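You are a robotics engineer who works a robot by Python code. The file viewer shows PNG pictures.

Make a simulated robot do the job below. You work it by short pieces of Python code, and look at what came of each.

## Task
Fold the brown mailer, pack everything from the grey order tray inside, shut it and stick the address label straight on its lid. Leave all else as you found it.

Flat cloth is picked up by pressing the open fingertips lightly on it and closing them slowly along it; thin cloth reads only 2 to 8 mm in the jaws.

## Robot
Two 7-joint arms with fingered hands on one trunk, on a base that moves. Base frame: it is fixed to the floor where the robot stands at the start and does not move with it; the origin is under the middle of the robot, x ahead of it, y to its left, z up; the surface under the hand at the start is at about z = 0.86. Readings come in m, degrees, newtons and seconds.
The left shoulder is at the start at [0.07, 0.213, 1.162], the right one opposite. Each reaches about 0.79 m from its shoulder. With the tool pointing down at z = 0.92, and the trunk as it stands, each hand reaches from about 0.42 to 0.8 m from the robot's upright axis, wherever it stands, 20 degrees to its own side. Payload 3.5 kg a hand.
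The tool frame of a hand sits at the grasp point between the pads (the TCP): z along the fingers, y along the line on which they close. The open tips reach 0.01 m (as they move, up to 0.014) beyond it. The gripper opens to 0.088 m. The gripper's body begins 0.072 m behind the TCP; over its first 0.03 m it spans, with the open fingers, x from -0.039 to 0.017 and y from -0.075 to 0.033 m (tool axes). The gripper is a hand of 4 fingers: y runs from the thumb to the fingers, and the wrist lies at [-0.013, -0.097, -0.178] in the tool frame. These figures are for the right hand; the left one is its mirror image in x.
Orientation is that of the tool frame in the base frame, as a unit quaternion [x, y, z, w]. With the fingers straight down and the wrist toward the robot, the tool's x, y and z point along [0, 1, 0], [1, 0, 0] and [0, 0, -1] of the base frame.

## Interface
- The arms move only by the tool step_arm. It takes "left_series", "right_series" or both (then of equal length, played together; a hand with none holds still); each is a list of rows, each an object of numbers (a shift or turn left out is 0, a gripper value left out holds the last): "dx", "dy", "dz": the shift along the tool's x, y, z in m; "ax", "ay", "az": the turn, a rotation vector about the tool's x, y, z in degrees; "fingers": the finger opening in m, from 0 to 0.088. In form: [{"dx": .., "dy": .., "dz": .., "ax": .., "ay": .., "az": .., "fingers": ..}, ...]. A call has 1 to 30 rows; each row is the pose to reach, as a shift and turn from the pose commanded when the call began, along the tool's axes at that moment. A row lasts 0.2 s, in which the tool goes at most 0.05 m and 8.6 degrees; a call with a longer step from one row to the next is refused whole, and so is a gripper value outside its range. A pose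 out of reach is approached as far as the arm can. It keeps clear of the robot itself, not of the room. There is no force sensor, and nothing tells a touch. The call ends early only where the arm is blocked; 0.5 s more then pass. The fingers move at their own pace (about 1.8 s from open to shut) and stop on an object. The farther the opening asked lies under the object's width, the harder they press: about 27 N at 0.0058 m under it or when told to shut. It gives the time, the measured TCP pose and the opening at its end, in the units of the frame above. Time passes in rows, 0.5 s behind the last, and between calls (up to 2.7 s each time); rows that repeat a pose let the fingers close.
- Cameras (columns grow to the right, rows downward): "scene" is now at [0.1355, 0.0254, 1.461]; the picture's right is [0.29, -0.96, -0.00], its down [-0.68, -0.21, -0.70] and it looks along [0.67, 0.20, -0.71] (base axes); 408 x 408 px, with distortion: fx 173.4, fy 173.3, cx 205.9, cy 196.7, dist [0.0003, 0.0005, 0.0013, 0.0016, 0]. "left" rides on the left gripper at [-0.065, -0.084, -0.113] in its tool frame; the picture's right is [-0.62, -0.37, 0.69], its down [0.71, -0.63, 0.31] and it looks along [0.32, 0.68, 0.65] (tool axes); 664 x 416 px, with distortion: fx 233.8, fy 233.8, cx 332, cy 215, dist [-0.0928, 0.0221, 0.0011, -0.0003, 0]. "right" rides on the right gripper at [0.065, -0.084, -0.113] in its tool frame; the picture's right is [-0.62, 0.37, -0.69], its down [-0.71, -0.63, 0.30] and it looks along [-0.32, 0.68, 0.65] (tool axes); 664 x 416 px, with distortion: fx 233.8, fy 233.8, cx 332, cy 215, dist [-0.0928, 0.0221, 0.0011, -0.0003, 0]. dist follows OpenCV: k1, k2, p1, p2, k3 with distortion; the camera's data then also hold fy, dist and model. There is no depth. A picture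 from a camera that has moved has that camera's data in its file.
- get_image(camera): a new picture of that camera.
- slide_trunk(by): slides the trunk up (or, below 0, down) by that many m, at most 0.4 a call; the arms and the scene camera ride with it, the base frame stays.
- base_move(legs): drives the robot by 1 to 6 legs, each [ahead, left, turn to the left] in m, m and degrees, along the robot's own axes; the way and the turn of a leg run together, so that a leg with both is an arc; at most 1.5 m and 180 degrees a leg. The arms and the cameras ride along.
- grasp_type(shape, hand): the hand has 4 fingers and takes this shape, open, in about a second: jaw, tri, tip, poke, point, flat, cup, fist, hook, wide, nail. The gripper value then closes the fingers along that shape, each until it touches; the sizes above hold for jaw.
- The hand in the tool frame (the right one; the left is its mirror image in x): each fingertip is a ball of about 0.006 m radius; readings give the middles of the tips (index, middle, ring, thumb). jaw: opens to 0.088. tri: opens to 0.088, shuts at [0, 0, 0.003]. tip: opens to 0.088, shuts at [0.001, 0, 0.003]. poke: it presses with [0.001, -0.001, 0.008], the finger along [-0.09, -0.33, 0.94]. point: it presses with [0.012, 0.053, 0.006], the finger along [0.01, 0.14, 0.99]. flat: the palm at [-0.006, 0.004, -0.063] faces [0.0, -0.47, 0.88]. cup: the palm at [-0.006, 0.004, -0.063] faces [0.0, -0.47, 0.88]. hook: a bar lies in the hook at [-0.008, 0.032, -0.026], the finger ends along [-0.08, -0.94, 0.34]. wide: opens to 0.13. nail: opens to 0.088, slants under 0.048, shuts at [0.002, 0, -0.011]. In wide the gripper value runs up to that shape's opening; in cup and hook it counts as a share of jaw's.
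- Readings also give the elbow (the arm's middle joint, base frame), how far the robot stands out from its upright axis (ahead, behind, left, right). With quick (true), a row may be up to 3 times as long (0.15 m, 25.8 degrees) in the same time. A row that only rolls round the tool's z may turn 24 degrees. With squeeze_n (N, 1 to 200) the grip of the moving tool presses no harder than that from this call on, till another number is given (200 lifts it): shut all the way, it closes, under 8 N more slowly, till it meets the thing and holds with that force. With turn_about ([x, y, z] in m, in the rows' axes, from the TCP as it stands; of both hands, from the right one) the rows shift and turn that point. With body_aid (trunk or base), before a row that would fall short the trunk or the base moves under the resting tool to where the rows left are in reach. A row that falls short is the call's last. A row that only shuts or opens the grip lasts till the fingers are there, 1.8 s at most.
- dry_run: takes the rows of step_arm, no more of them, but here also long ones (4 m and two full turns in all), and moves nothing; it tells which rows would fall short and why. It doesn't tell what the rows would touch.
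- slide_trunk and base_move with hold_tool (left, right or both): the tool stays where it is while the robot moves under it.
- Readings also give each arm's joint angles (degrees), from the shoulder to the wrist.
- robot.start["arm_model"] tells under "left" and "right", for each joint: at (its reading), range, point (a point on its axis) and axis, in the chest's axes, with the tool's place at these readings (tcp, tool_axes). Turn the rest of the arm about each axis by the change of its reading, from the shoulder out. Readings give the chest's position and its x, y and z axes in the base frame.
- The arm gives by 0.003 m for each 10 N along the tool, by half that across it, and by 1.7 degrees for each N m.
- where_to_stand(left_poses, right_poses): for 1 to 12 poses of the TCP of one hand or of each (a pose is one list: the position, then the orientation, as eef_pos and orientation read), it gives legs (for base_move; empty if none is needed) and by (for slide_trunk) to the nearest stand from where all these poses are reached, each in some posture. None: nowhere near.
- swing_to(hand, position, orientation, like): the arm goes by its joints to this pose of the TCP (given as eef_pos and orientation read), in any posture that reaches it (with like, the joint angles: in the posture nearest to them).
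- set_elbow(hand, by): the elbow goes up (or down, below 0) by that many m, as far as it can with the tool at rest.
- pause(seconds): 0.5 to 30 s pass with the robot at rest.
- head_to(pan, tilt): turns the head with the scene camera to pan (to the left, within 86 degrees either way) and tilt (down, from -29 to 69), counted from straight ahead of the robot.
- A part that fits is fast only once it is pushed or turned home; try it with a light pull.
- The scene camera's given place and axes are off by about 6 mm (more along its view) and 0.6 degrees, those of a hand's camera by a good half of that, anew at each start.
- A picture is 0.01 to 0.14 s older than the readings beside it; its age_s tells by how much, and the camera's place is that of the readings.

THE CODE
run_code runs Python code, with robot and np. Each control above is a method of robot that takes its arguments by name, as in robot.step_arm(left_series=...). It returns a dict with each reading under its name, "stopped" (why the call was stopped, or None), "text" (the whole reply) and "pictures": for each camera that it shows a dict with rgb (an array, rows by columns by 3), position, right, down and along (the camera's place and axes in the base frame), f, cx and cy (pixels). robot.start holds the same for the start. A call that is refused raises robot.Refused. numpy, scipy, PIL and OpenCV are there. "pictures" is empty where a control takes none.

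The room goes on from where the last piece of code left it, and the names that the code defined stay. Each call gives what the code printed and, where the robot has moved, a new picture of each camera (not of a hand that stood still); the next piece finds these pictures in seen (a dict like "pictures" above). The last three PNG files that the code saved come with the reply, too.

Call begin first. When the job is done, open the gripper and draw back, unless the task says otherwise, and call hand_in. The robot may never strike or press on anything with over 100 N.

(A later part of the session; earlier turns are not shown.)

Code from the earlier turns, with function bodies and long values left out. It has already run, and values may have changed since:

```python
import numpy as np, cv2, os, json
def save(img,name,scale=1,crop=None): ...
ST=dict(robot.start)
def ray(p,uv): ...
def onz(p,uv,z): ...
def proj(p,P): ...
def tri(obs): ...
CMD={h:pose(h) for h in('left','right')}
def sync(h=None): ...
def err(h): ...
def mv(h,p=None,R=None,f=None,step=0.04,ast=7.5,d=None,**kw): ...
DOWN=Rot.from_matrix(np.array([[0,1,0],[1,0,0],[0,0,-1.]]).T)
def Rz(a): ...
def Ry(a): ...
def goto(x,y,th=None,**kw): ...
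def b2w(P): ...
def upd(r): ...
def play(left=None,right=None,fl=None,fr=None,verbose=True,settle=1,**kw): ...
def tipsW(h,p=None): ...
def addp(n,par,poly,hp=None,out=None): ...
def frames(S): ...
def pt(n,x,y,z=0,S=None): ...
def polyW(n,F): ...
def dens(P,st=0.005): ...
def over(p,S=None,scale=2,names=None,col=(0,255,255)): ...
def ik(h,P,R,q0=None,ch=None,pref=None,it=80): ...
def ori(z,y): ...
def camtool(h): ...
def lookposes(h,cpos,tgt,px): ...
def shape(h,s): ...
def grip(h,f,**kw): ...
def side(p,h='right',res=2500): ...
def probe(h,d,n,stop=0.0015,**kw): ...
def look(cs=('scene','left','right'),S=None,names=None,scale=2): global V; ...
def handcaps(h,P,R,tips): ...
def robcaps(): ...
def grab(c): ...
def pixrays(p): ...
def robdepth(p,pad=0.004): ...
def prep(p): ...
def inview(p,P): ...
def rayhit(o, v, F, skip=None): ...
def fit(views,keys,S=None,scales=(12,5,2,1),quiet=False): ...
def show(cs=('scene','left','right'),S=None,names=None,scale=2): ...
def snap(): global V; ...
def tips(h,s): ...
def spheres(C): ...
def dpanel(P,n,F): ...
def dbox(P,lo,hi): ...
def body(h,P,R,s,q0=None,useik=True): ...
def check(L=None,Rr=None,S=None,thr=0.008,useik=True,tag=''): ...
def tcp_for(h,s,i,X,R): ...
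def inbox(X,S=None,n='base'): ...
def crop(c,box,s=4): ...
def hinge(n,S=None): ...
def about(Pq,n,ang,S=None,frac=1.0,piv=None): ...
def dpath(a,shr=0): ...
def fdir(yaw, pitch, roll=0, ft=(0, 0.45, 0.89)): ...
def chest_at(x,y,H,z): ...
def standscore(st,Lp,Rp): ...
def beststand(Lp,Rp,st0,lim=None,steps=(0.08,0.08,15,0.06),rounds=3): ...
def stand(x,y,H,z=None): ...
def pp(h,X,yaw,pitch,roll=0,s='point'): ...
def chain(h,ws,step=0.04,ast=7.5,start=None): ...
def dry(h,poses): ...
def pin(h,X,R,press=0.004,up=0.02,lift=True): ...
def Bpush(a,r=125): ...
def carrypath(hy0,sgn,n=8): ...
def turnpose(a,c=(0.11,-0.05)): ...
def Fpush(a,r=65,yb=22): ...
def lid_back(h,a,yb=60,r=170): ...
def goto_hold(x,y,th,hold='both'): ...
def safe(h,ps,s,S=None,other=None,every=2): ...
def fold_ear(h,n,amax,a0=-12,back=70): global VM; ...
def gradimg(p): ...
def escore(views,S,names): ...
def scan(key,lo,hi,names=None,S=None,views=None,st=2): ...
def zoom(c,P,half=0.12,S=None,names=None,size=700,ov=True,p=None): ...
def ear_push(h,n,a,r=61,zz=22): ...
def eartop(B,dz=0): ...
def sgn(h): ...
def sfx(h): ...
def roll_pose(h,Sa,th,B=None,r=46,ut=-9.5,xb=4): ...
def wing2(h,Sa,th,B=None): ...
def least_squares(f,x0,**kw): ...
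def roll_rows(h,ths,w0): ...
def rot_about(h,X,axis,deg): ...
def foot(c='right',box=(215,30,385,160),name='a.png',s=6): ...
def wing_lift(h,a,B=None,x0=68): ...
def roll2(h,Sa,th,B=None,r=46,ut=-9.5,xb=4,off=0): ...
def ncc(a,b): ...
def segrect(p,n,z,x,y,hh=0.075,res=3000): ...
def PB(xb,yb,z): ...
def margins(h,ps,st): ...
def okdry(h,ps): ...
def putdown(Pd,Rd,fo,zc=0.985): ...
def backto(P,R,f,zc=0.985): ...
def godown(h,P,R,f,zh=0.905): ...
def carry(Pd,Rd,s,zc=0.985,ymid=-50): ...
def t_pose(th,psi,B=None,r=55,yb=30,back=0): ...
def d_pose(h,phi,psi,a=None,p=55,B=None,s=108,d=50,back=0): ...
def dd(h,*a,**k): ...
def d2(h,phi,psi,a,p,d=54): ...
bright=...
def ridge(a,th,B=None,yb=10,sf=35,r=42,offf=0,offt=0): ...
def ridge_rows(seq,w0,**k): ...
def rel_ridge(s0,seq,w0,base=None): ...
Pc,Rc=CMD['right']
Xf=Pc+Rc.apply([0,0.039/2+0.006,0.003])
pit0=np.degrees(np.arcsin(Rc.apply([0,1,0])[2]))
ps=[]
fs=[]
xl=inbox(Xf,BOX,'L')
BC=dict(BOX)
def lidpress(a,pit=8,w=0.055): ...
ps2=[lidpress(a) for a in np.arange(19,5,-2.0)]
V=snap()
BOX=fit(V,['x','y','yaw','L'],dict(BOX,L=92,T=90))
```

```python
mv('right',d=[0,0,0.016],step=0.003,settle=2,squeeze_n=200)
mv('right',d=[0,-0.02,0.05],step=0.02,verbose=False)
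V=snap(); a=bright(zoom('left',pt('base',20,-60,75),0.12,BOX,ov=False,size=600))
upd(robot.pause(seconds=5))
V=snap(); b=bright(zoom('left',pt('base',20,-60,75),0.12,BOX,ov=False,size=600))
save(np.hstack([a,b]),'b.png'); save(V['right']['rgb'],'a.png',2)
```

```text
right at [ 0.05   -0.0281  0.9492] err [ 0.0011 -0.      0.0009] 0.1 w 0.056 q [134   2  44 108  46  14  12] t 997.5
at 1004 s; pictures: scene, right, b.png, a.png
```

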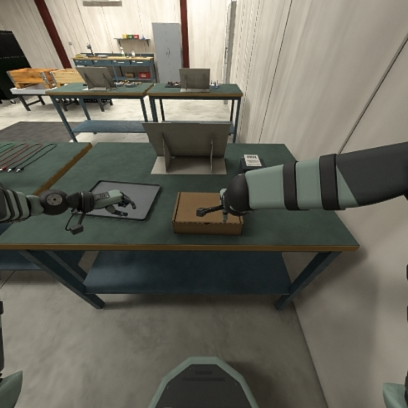

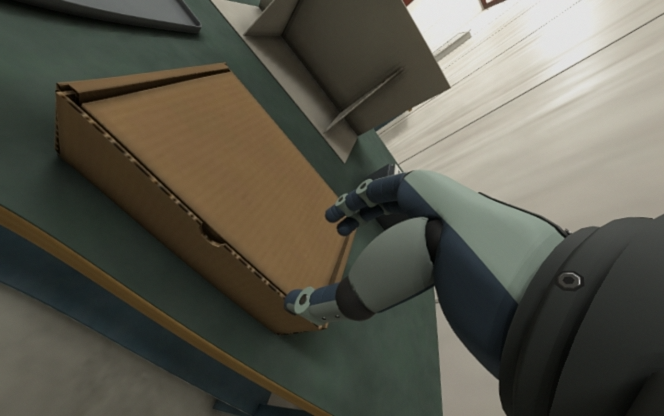

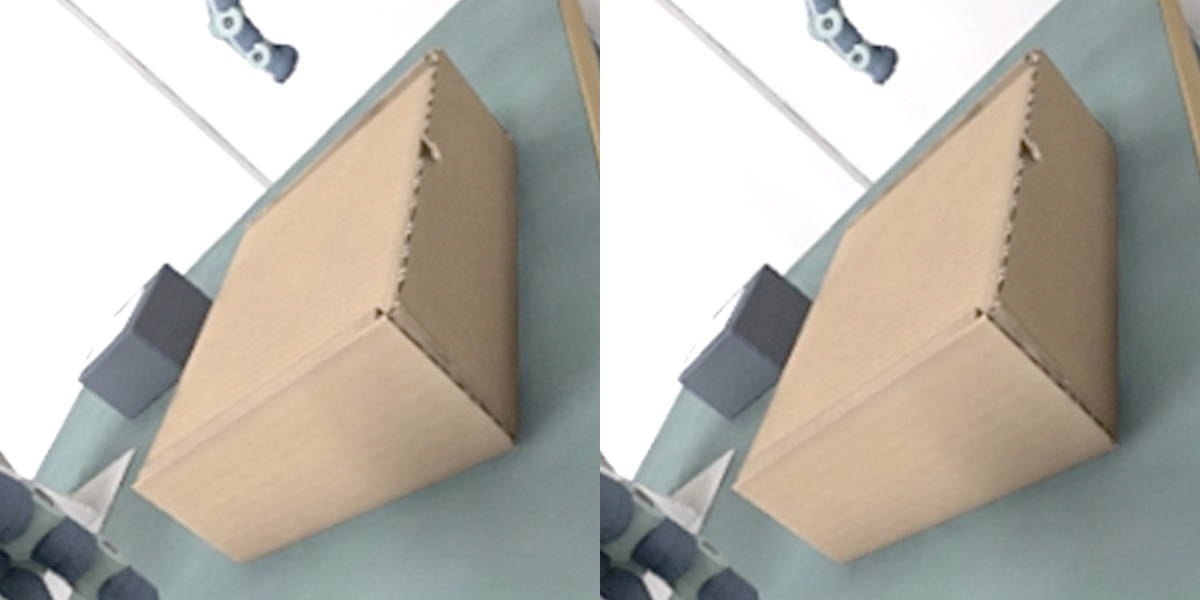

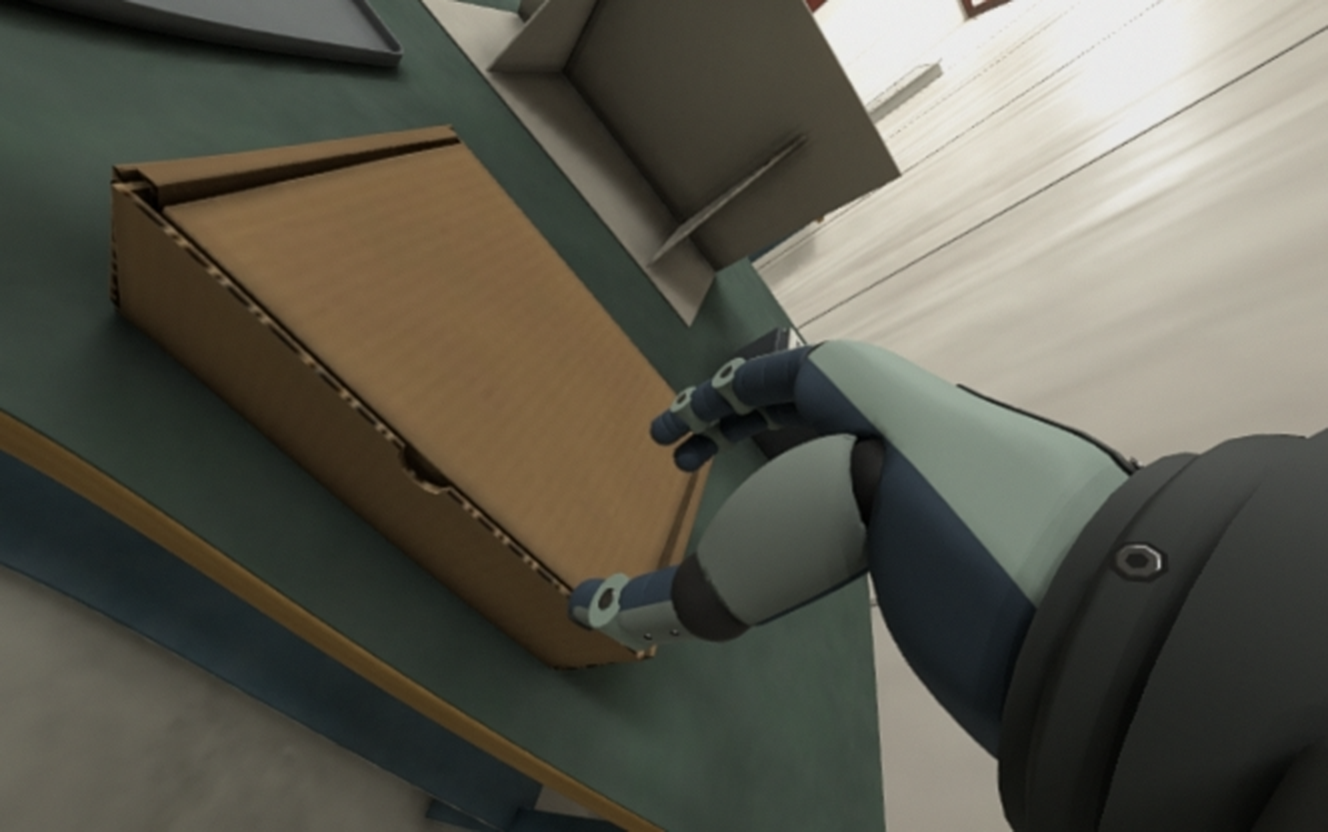

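```python
BOX.update(B=90,L=91,T=90,Dp=89,Dm=89,F=89)
ps=chain('left',[([0.02,0.33,1.08],Rz(-25)*DOWN)])
if okdry('left',ps): play(left=ps)
mv('right',[0.10,-0.18,1.08],Rz(10)*DOWN)
r=goto(-0.32,0.03,12); sync(); print(CMD['left'][0],CMD['right'][0],ST['stands out'])
VD=[grab('right')]
Pv,Rv=np.array([0.40,-0.27,1.04]),Rz(15)*Ry(-10)*DOWN
ps=chain('right',[(Pv,Rv)]); safe('right',ps,0.056,every=3)
if okdry('right',ps):
    play(right=ps,settle=3); VD.append(grab('right'))
    save(VD[-1]['rgb'],'a.png',2)
```

```text
every row is in reach
left at [0.0189 0.3299 1.081 ] err [-0.0011 -0.0001  0.001 ] 0.2 w 0.0228 q [153   0 -42  98 -55 -24 -20] t 1005.4
right at [ 0.1024 -0.1801  1.0812] err [ 0.0024 -0.0001  0.0012] 0.5 w 0.056 q [146  25  34  90  37 -20 -33] t 1007.5
base [np.float64(-0.3181), np.float64(0.0294), 12.4] None [] [0.657, 0.265, 0.427, 0.397] 1010.6
[0.1194 0.4438 1.0817] [ 0.3078 -0.0369  1.0808] [0.657, 0.265, 0.427, 0.397]
[ 0.321  -0.0702  1.075 ] R 
[ 0.3605 -0.1701  1.0575] R 
[ 0.4  -0.27  1.04] R 
[ 0.4  -0.27  1.04] R 
every row is in reach
right at [ 0.3974 -0.2693  1.0394] err [-0.0026  0.0007 -0.0006] 0.3 w 0.056 q [140  45  18  71  20 -22 -54] t 1012.7
at 1013 s; pictures: scene, right, left, a.png
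```

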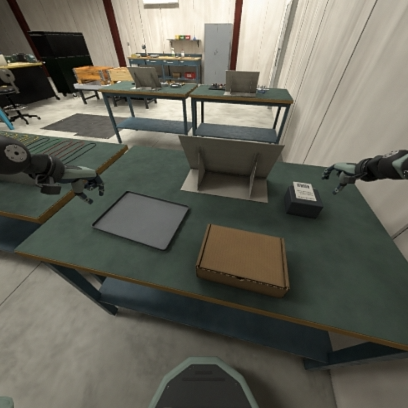

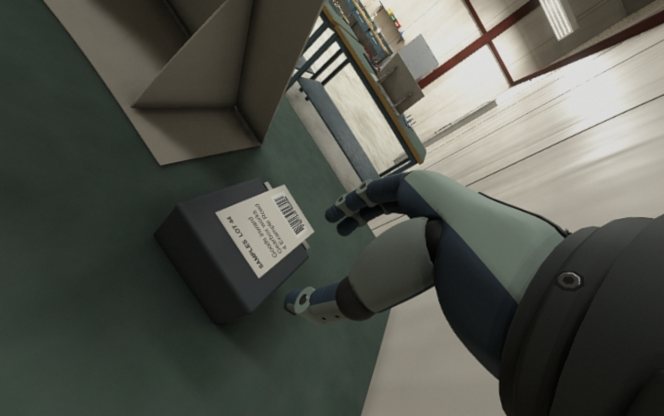

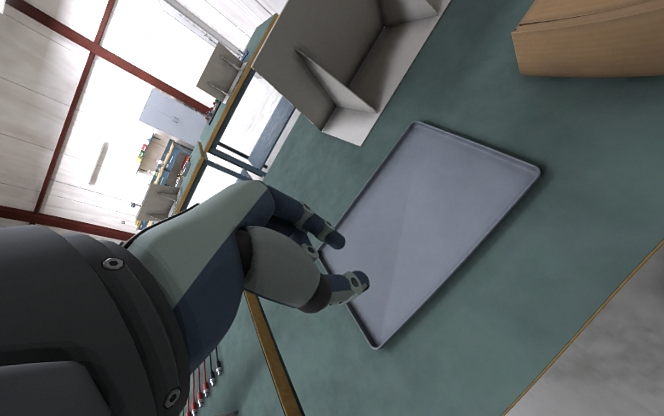

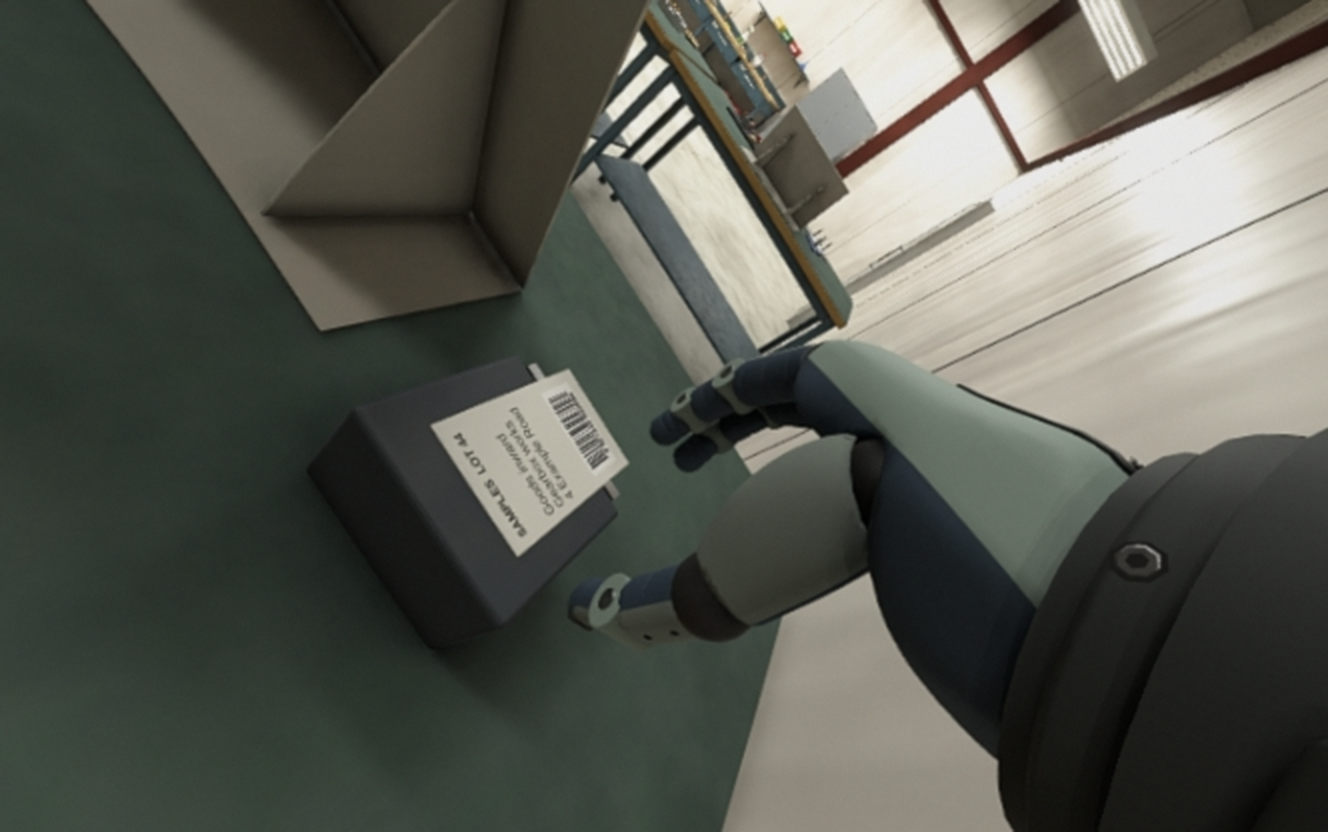

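```python
import inspect
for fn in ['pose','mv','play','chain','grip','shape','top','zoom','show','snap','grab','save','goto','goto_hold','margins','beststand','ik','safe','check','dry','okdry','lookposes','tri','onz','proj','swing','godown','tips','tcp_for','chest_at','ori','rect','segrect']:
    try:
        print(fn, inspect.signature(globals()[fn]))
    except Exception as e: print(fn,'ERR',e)
print(len(VD), [list(v.keys()) if isinstance(v,dict) else type(v) for v in VD][:2])
V=snap()
print(type(V), V.keys() if isinstance(V,dict) else '')
```

```text
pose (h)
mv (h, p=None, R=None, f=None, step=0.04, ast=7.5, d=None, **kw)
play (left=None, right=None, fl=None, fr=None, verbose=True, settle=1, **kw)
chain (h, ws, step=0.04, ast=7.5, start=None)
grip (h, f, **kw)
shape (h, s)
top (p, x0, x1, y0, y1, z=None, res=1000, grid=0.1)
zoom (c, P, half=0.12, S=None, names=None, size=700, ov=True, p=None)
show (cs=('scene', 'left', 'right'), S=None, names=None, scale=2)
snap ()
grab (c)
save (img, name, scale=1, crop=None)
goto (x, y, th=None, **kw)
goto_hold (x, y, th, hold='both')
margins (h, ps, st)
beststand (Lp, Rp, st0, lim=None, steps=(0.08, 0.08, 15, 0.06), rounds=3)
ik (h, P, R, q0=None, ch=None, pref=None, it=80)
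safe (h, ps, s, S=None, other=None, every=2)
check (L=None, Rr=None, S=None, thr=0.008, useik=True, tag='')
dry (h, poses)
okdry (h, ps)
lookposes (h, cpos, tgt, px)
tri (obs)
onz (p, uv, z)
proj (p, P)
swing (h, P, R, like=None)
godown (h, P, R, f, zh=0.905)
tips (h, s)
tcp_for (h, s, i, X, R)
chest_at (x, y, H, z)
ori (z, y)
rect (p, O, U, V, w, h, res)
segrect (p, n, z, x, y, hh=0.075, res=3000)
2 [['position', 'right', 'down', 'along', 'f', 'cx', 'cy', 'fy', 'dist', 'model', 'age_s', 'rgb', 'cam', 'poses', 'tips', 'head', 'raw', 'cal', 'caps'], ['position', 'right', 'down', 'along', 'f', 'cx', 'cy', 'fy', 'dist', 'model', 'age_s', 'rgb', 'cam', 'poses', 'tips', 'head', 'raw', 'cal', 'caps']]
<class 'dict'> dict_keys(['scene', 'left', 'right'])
at 1013 s; pictures: none, as the robot has not moved
```

```python
save(V['right']['rgb'],'r.png',2)
save(V['scene']['rgb'],'s.png',3)
save(V['left']['rgb'],'l.png',2)
print(V['right']['position'],V['right']['along'],V['scene']['position'])
```

```text
[ 0.2816 -0.2361  1.1337] [ 0.8429 -0.1124 -0.5261] [-0.1734  0.0621  1.4174]
at 1013 s; pictures: r.png, s.png, l.png
```

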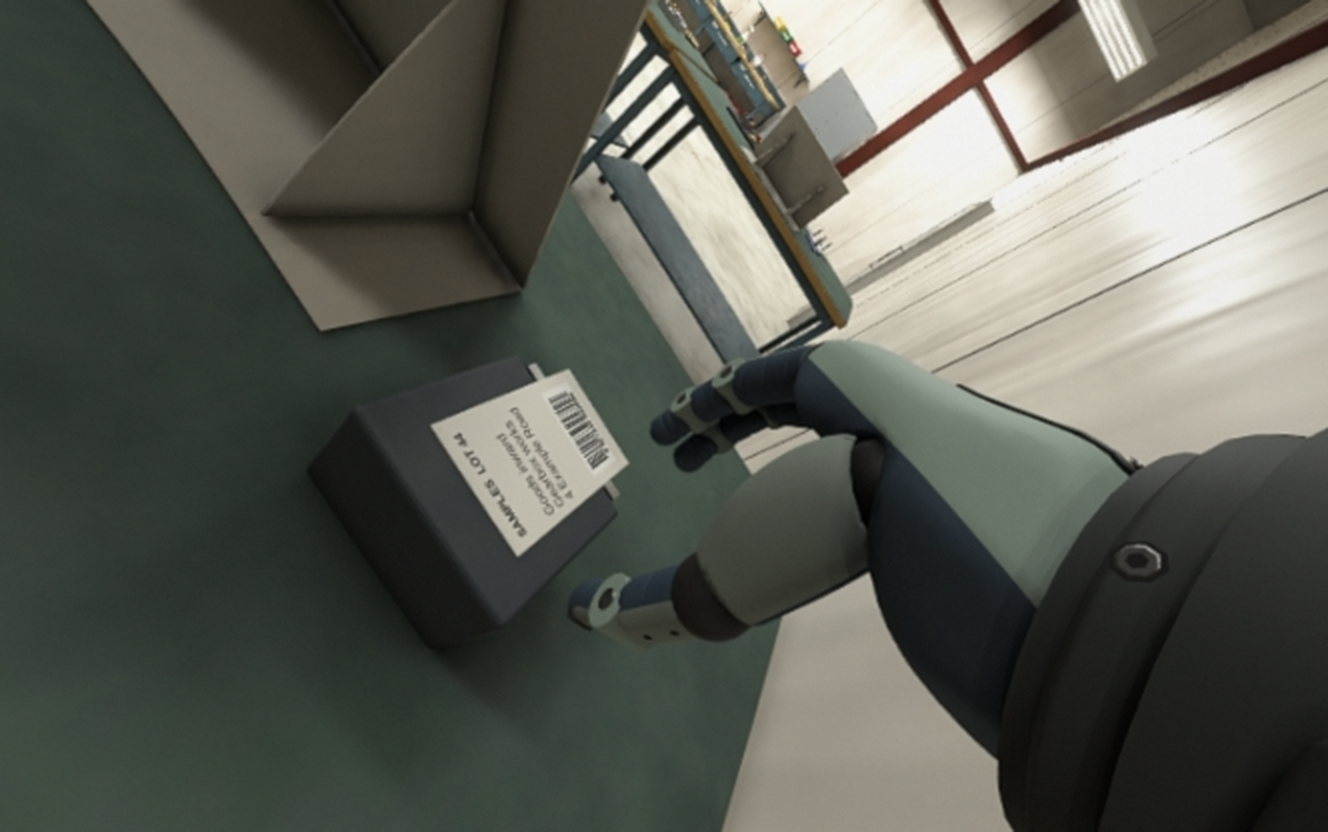

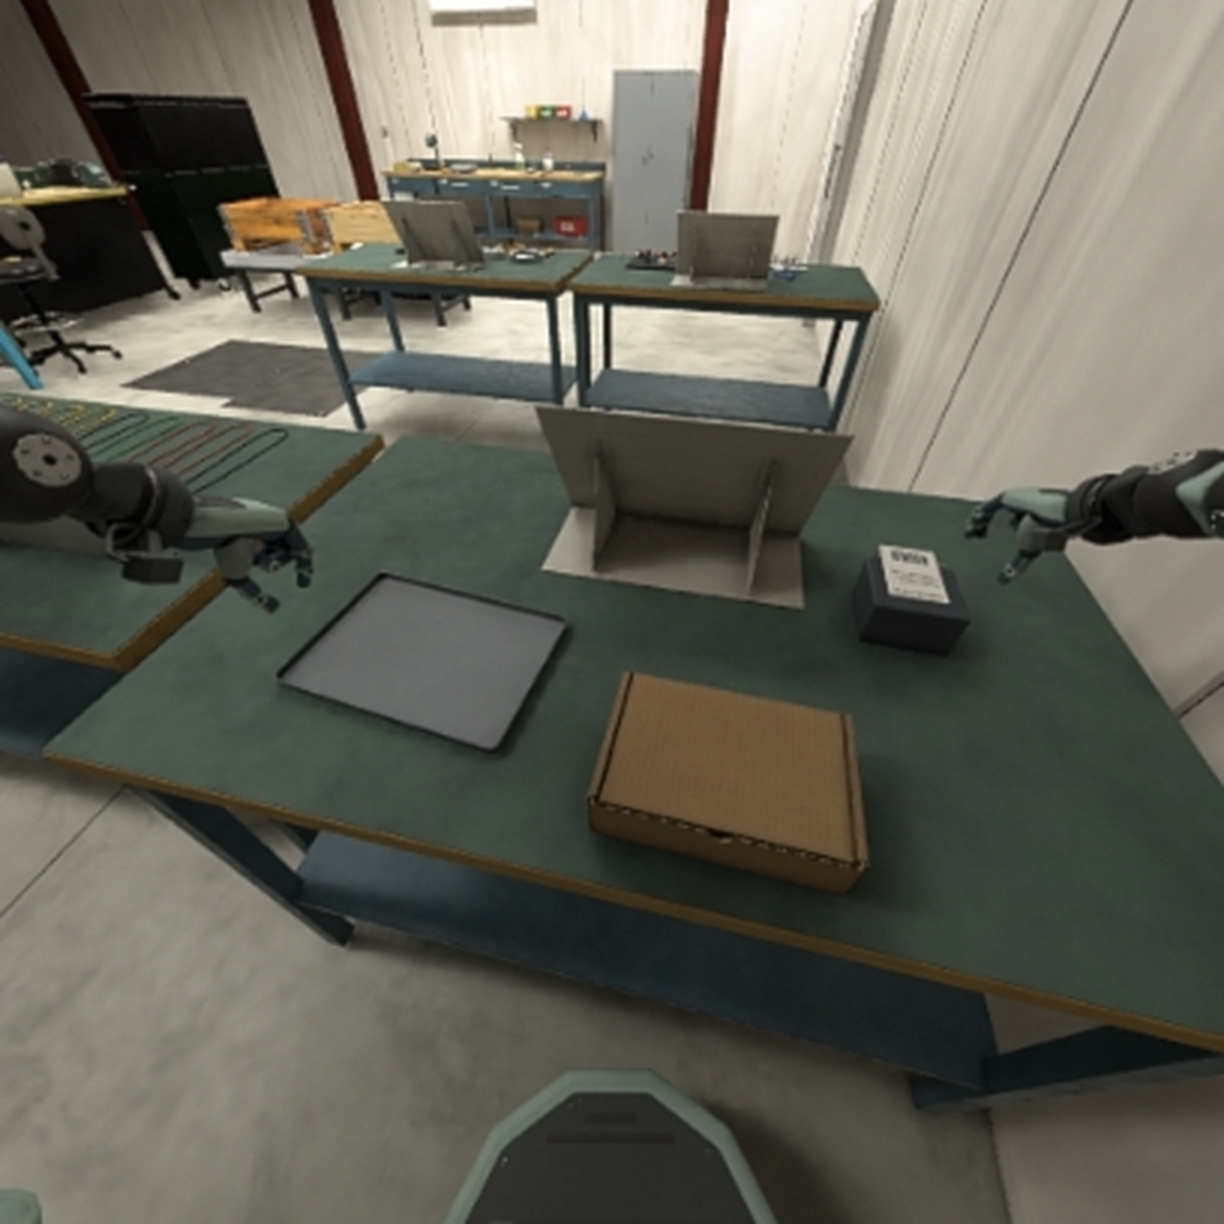

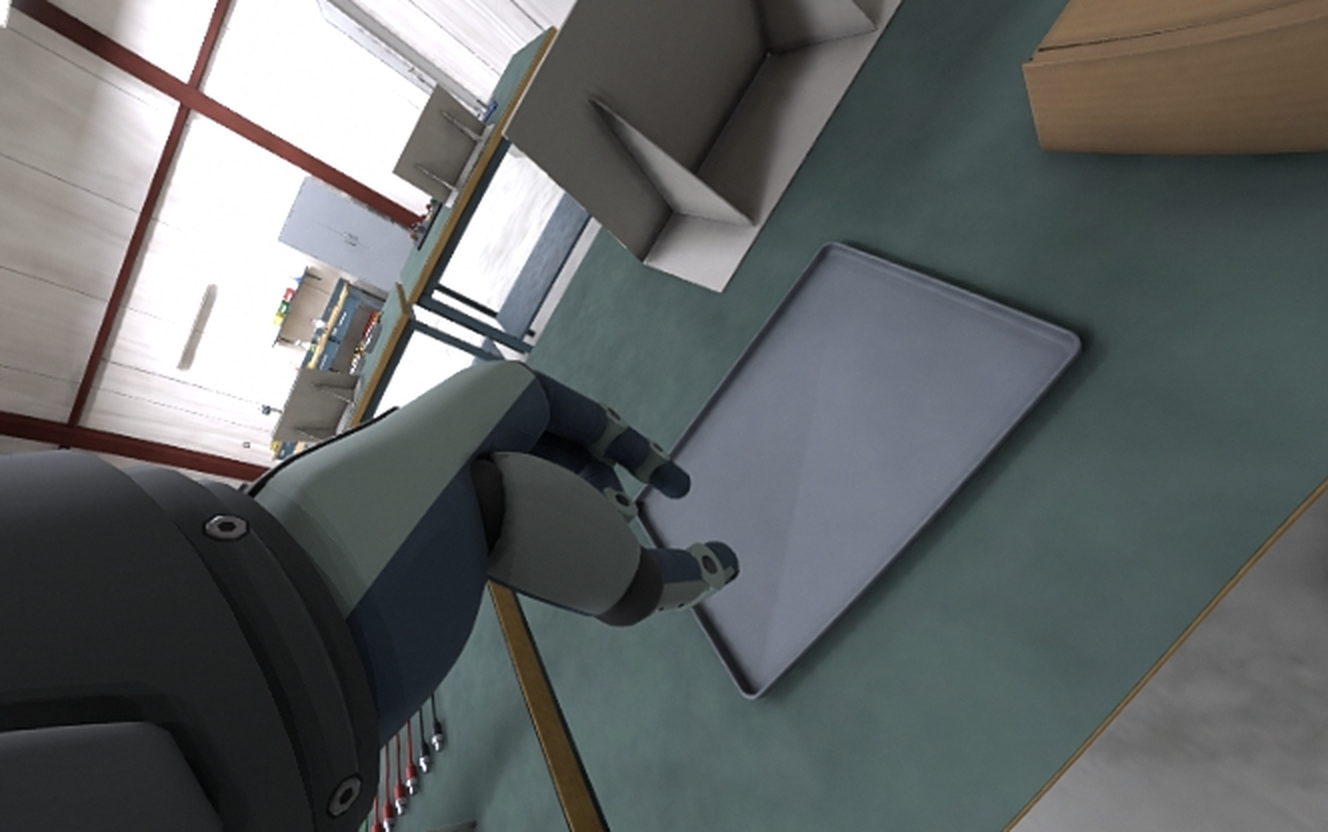

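```python
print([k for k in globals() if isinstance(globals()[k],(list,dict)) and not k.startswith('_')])
print(robot.start.keys())
ps=robot.start['pictures']
for c in ps: print(c, ps[c]['position'], ps[c]['along'])
save(ps['scene']['rgb'],'s0.png',3)
save(ps['right']['rgb'],'r0.png',2)
save(ps['left']['rgb'],'l0.png',2)
```

```text
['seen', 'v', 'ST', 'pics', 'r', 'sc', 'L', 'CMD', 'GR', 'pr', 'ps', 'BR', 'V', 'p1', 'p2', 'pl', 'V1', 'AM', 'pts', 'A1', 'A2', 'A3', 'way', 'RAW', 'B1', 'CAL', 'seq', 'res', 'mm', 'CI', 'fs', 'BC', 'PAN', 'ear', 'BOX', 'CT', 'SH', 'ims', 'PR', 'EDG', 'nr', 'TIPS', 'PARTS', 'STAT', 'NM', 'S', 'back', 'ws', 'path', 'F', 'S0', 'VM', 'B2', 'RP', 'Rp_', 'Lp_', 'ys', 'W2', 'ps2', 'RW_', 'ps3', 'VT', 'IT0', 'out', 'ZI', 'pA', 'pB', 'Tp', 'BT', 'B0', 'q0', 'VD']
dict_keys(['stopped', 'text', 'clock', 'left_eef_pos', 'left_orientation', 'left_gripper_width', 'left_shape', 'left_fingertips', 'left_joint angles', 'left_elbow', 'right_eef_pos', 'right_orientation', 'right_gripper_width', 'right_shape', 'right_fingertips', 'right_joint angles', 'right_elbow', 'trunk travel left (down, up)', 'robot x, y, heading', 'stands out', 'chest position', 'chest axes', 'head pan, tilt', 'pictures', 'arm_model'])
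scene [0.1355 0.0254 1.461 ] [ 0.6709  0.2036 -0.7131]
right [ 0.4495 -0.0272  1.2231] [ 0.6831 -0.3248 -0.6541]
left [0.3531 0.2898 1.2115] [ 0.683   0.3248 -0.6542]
at 1013 s; pictures: s0.png, r0.png, l0.png
```

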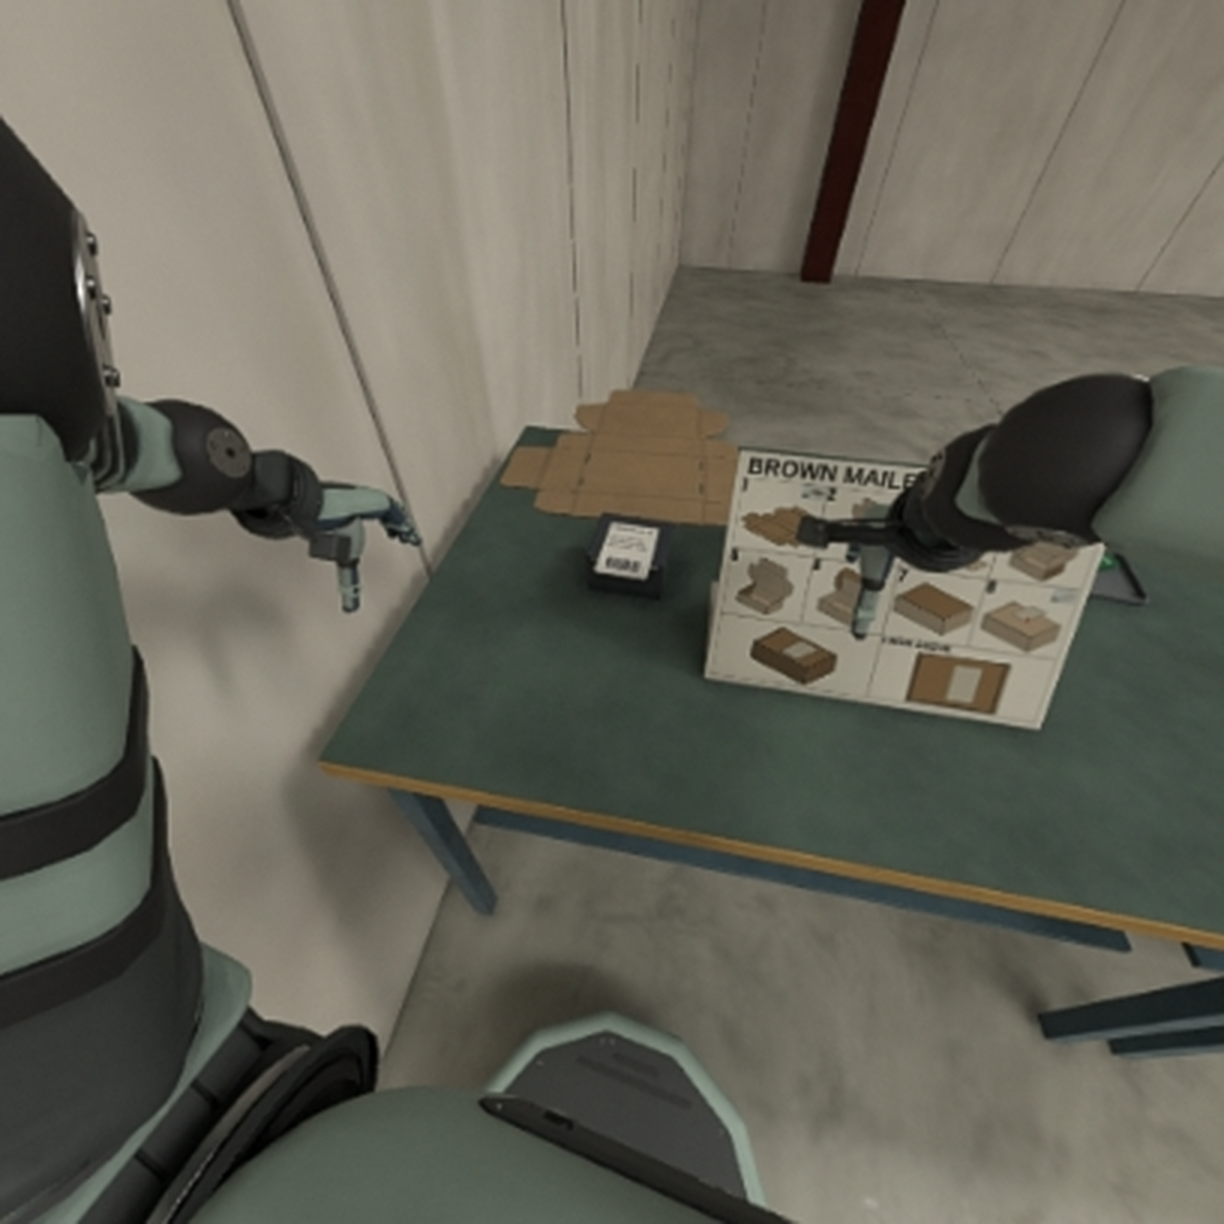

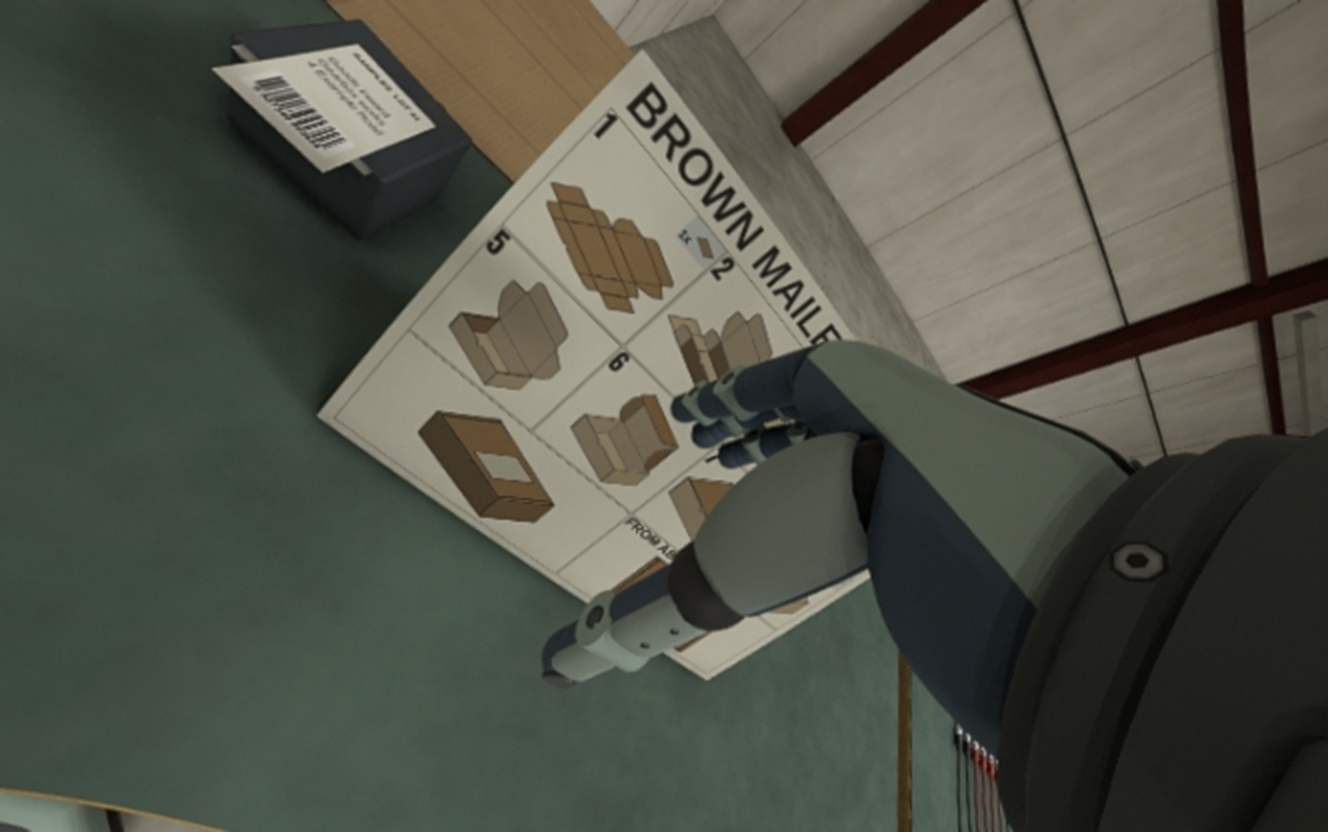

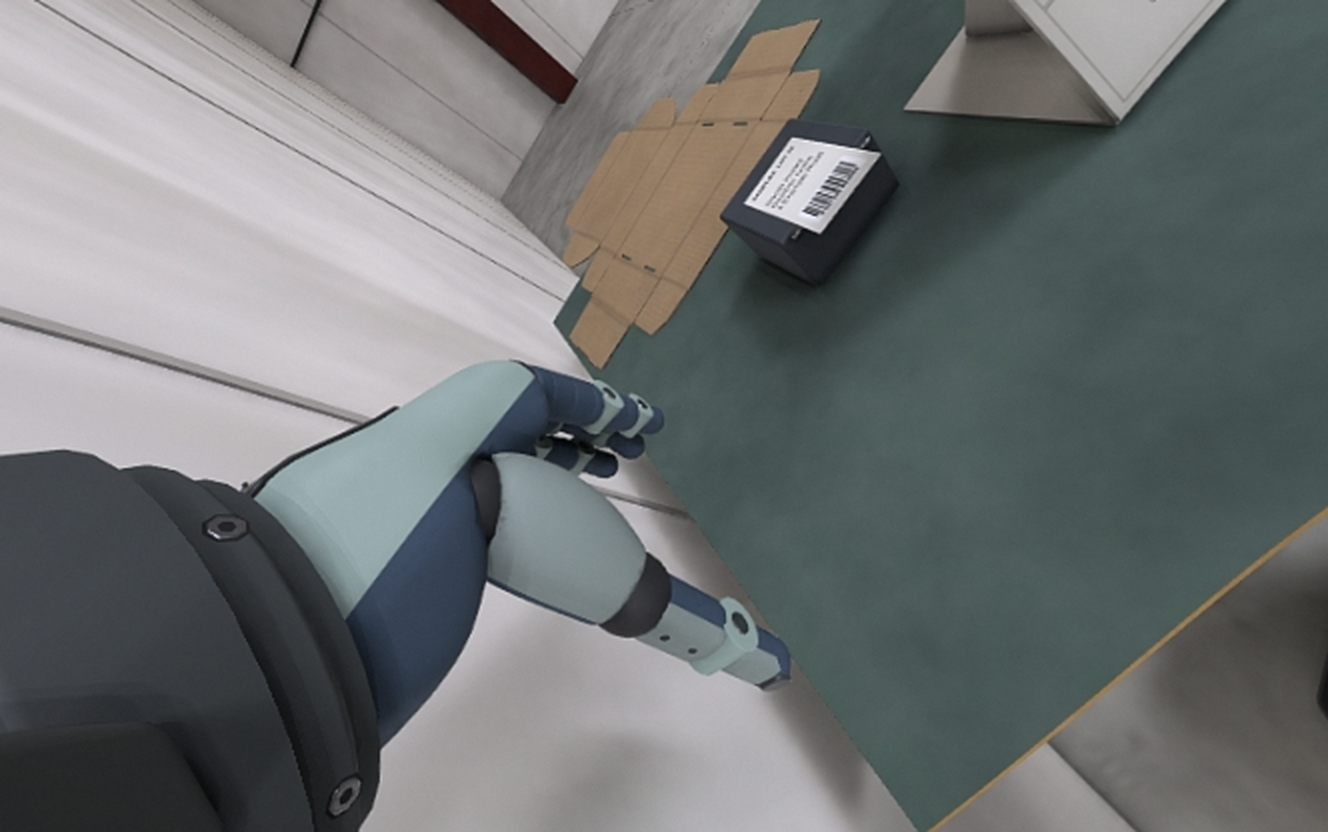

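```python
def quadfit(p,guess,dbg=None,w=3.0):
    # subpixel quad from an initial guess (4 px corners), bright label on darker ground
    from scipy.ndimage import map_coordinates
    g=p['rgb'].astype(float).mean(2); G=np.array(guess,float); c=G.mean(0); Ls=[]
    for i in range(4):
        a,b=G[i],G[(i+1)%4]; t=(b-a)/np.linalg.norm(b-a); n=np.array([t[1],-t[0]]); 
        if n@(a-c)<0: n=-n
        pts=[]
        for s in np.linspace(0.12,0.88,25):
            q=a+(b-a)*s; ds=np.linspace(-w,w,int(w*16)+1); v=map_coordinates(g,[q[1]+n[1]*ds,q[0]+n[0]*ds],order=3,mode='nearest'); dv=-np.gradient(v); j=dv.argmax()
            pts.append(q+n*ds[j])
        pts=np.array(pts); rs=ray(p,pts); 
        for k in range(2):
            nn=np.linalg.svd(rs)[2][-1]; e=np.abs(rs@nn); rs=rs[e<=max(np.percentile(e,80),1e-4)]
        Ls.append(np.linalg.svd(rs)[2][-1])
    out=[]
    for i in range(4):
        d=np.cross(Ls[i-1],Ls[i]); d/=np.linalg.norm(d)
        if d@np.array(p['along'])<0:d=-d
        out.append(proj(p,[np.array(p['position'])+d])[0])
    return np.array(out)
g=np.array([(432,426),(519,556),(629,464),(568,369)])/2-0.25
qa=quadfit(V['right'],g); print(qa)
for z in(0.92,0.93,0.94):
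    X=onz(V['right'],qa,z); print(z,X.round(4).tolist(),np.linalg.norm(X-np.roll(X,1,0),axis=1).round(4))
X=onz(V['right'],qa,0.93)
print(proj(VD[0],X),VD[0]['position'],proj(V['scene'],X))
save(VD[0]['rgb'],'r.png',2)
```

```text
[[214.4683 212.094 ]
 [258.5041 278.2207]
 [314.073  231.0058]
 [283.8604 183.8593]]
0.92 [[0.4347, -0.194, 0.92], [0.4319, -0.2769, 0.92], [0.5568, -0.2807, 0.92], [0.5593, -0.1979, 0.92]] [0.1247 0.0829 0.1249 0.0828]
0.93 [[0.4275, -0.196, 0.93], [0.4249, -0.2749, 0.93], [0.544, -0.2786, 0.93], [0.5463, -0.1997, 0.93]] [0.1189 0.079  0.1191 0.079 ]
0.94 [[0.4203, -0.1979, 0.94], [0.4179, -0.273, 0.94], [0.5311, -0.2765, 0.94], [0.5333, -0.2015, 0.94]] [0.113  0.0751 0.1132 0.0751]
[[350.9829 330.1551]
 [371.7902 373.2985]
 [400.149  324.9465]
 [383.8213 289.2133]] [ 0.2029 -0.0107  1.1912] [[295.0806 197.5101]
 [315.5624 200.8431]
 [309.9578 183.4815]
 [291.7602 180.8306]]
at 1013 s; pictures: r.png
```

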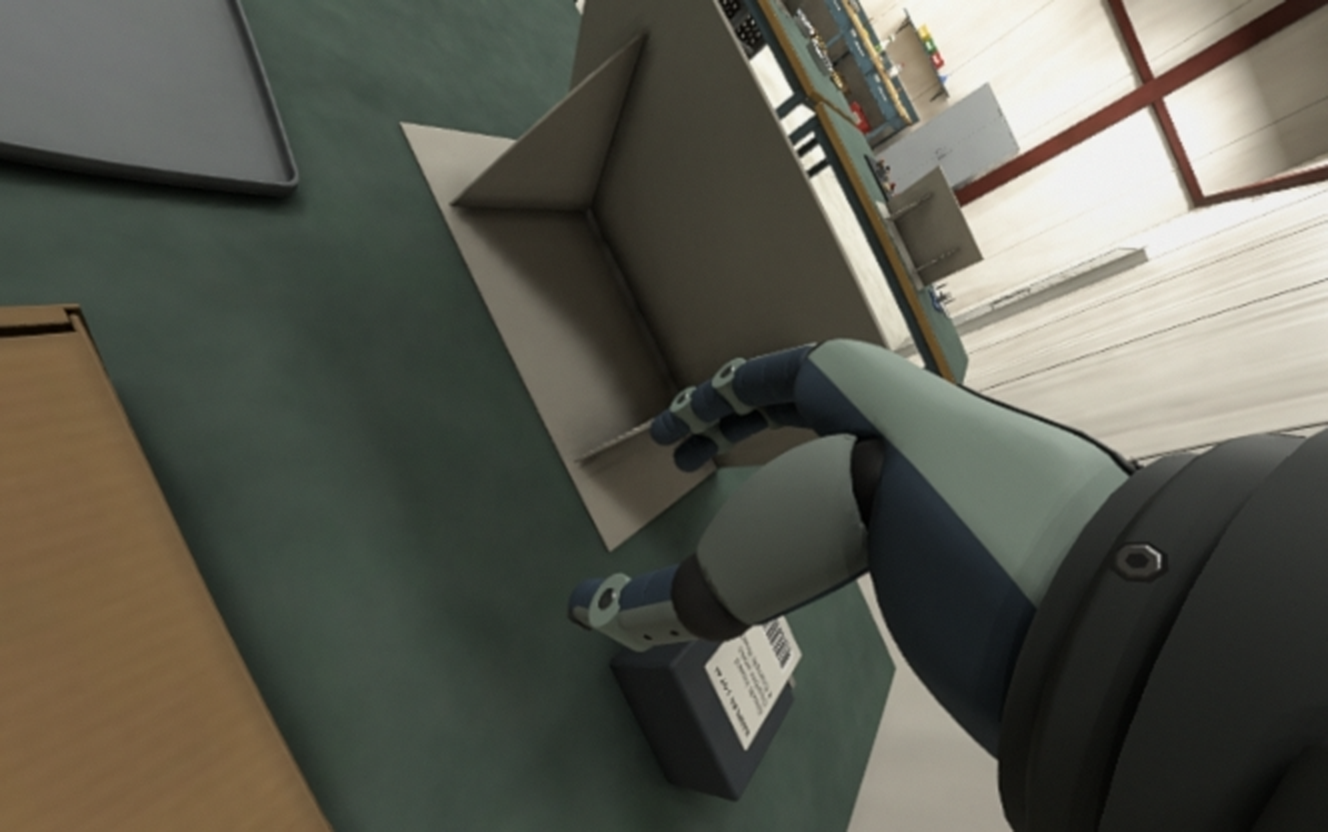

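```python
obs0={0:(705.5,667),1:(745,749),2:(802,654)}
for i,u in obs0.items(): print(i,tri([(V['right'],qa[i]),(VD[0],np.array(u)/2-0.25)]))
# start views (base frame)
ps=robot.start['pictures']
qr=quadfit(ps['right'],np.array([(435,126),(358,44),(212,69),(324,173)])/2-0.25,w=2)
ql=quadfit(ps['left'],np.array([(793,138),(745,203),(820,234),(882,153)])/2-0.25,w=2)
print(qr,ql)
XX=[]
for i in range(4):
    X,e=tri([(ps['right'],qr[i]),(ps['left'],ql[i])]); XX.append(b2w(X)); print(b2w(X).round(4),e)
XX=np.array(XX); print(np.linalg.norm(XX-np.roll(XX,1,0),axis=1).round(4))
save(bright(ps['right']['rgb']),'r0.png',6,(90,0,260,130))
save(bright(ps['left']['rgb']),'l0.png',8,(345,45,465,155))
save(bright(V['right']['rgb']),'r.png',5,(140,160,340,340))
```

```text
0 (array([ 0.4227, -0.1972,  0.936 ]), [0.0004, 0.0004])
1 (array([ 0.4231, -0.2745,  0.9322]), [0.0002, 0.0002])
2 (array([ 0.5376, -0.2776,  0.9346]), [0.0003, 0.0003])
[[217.7733  62.9148]
 [178.6631  21.5396]
 [105.1056  33.8274]
 [160.6724  85.8311]] [[395.5832  68.1044]
 [371.3822 101.4867]
 [409.7799 116.3315]
 [440.3798  76.2664]]
[ 0.4151 -0.1981  0.9297] [0.002, 0.002]
[ 0.4146 -0.2753  0.9307] [0.0021, 0.0021]
[ 0.5315 -0.278   0.9315] [0.0012, 0.0012]
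[ 0.5325 -0.2015  0.9308] [0.0012, 0.0012]
[0.1175 0.0772 0.117  0.0765]
at 1013 s; pictures: r0.png, l0.png, r.png
```

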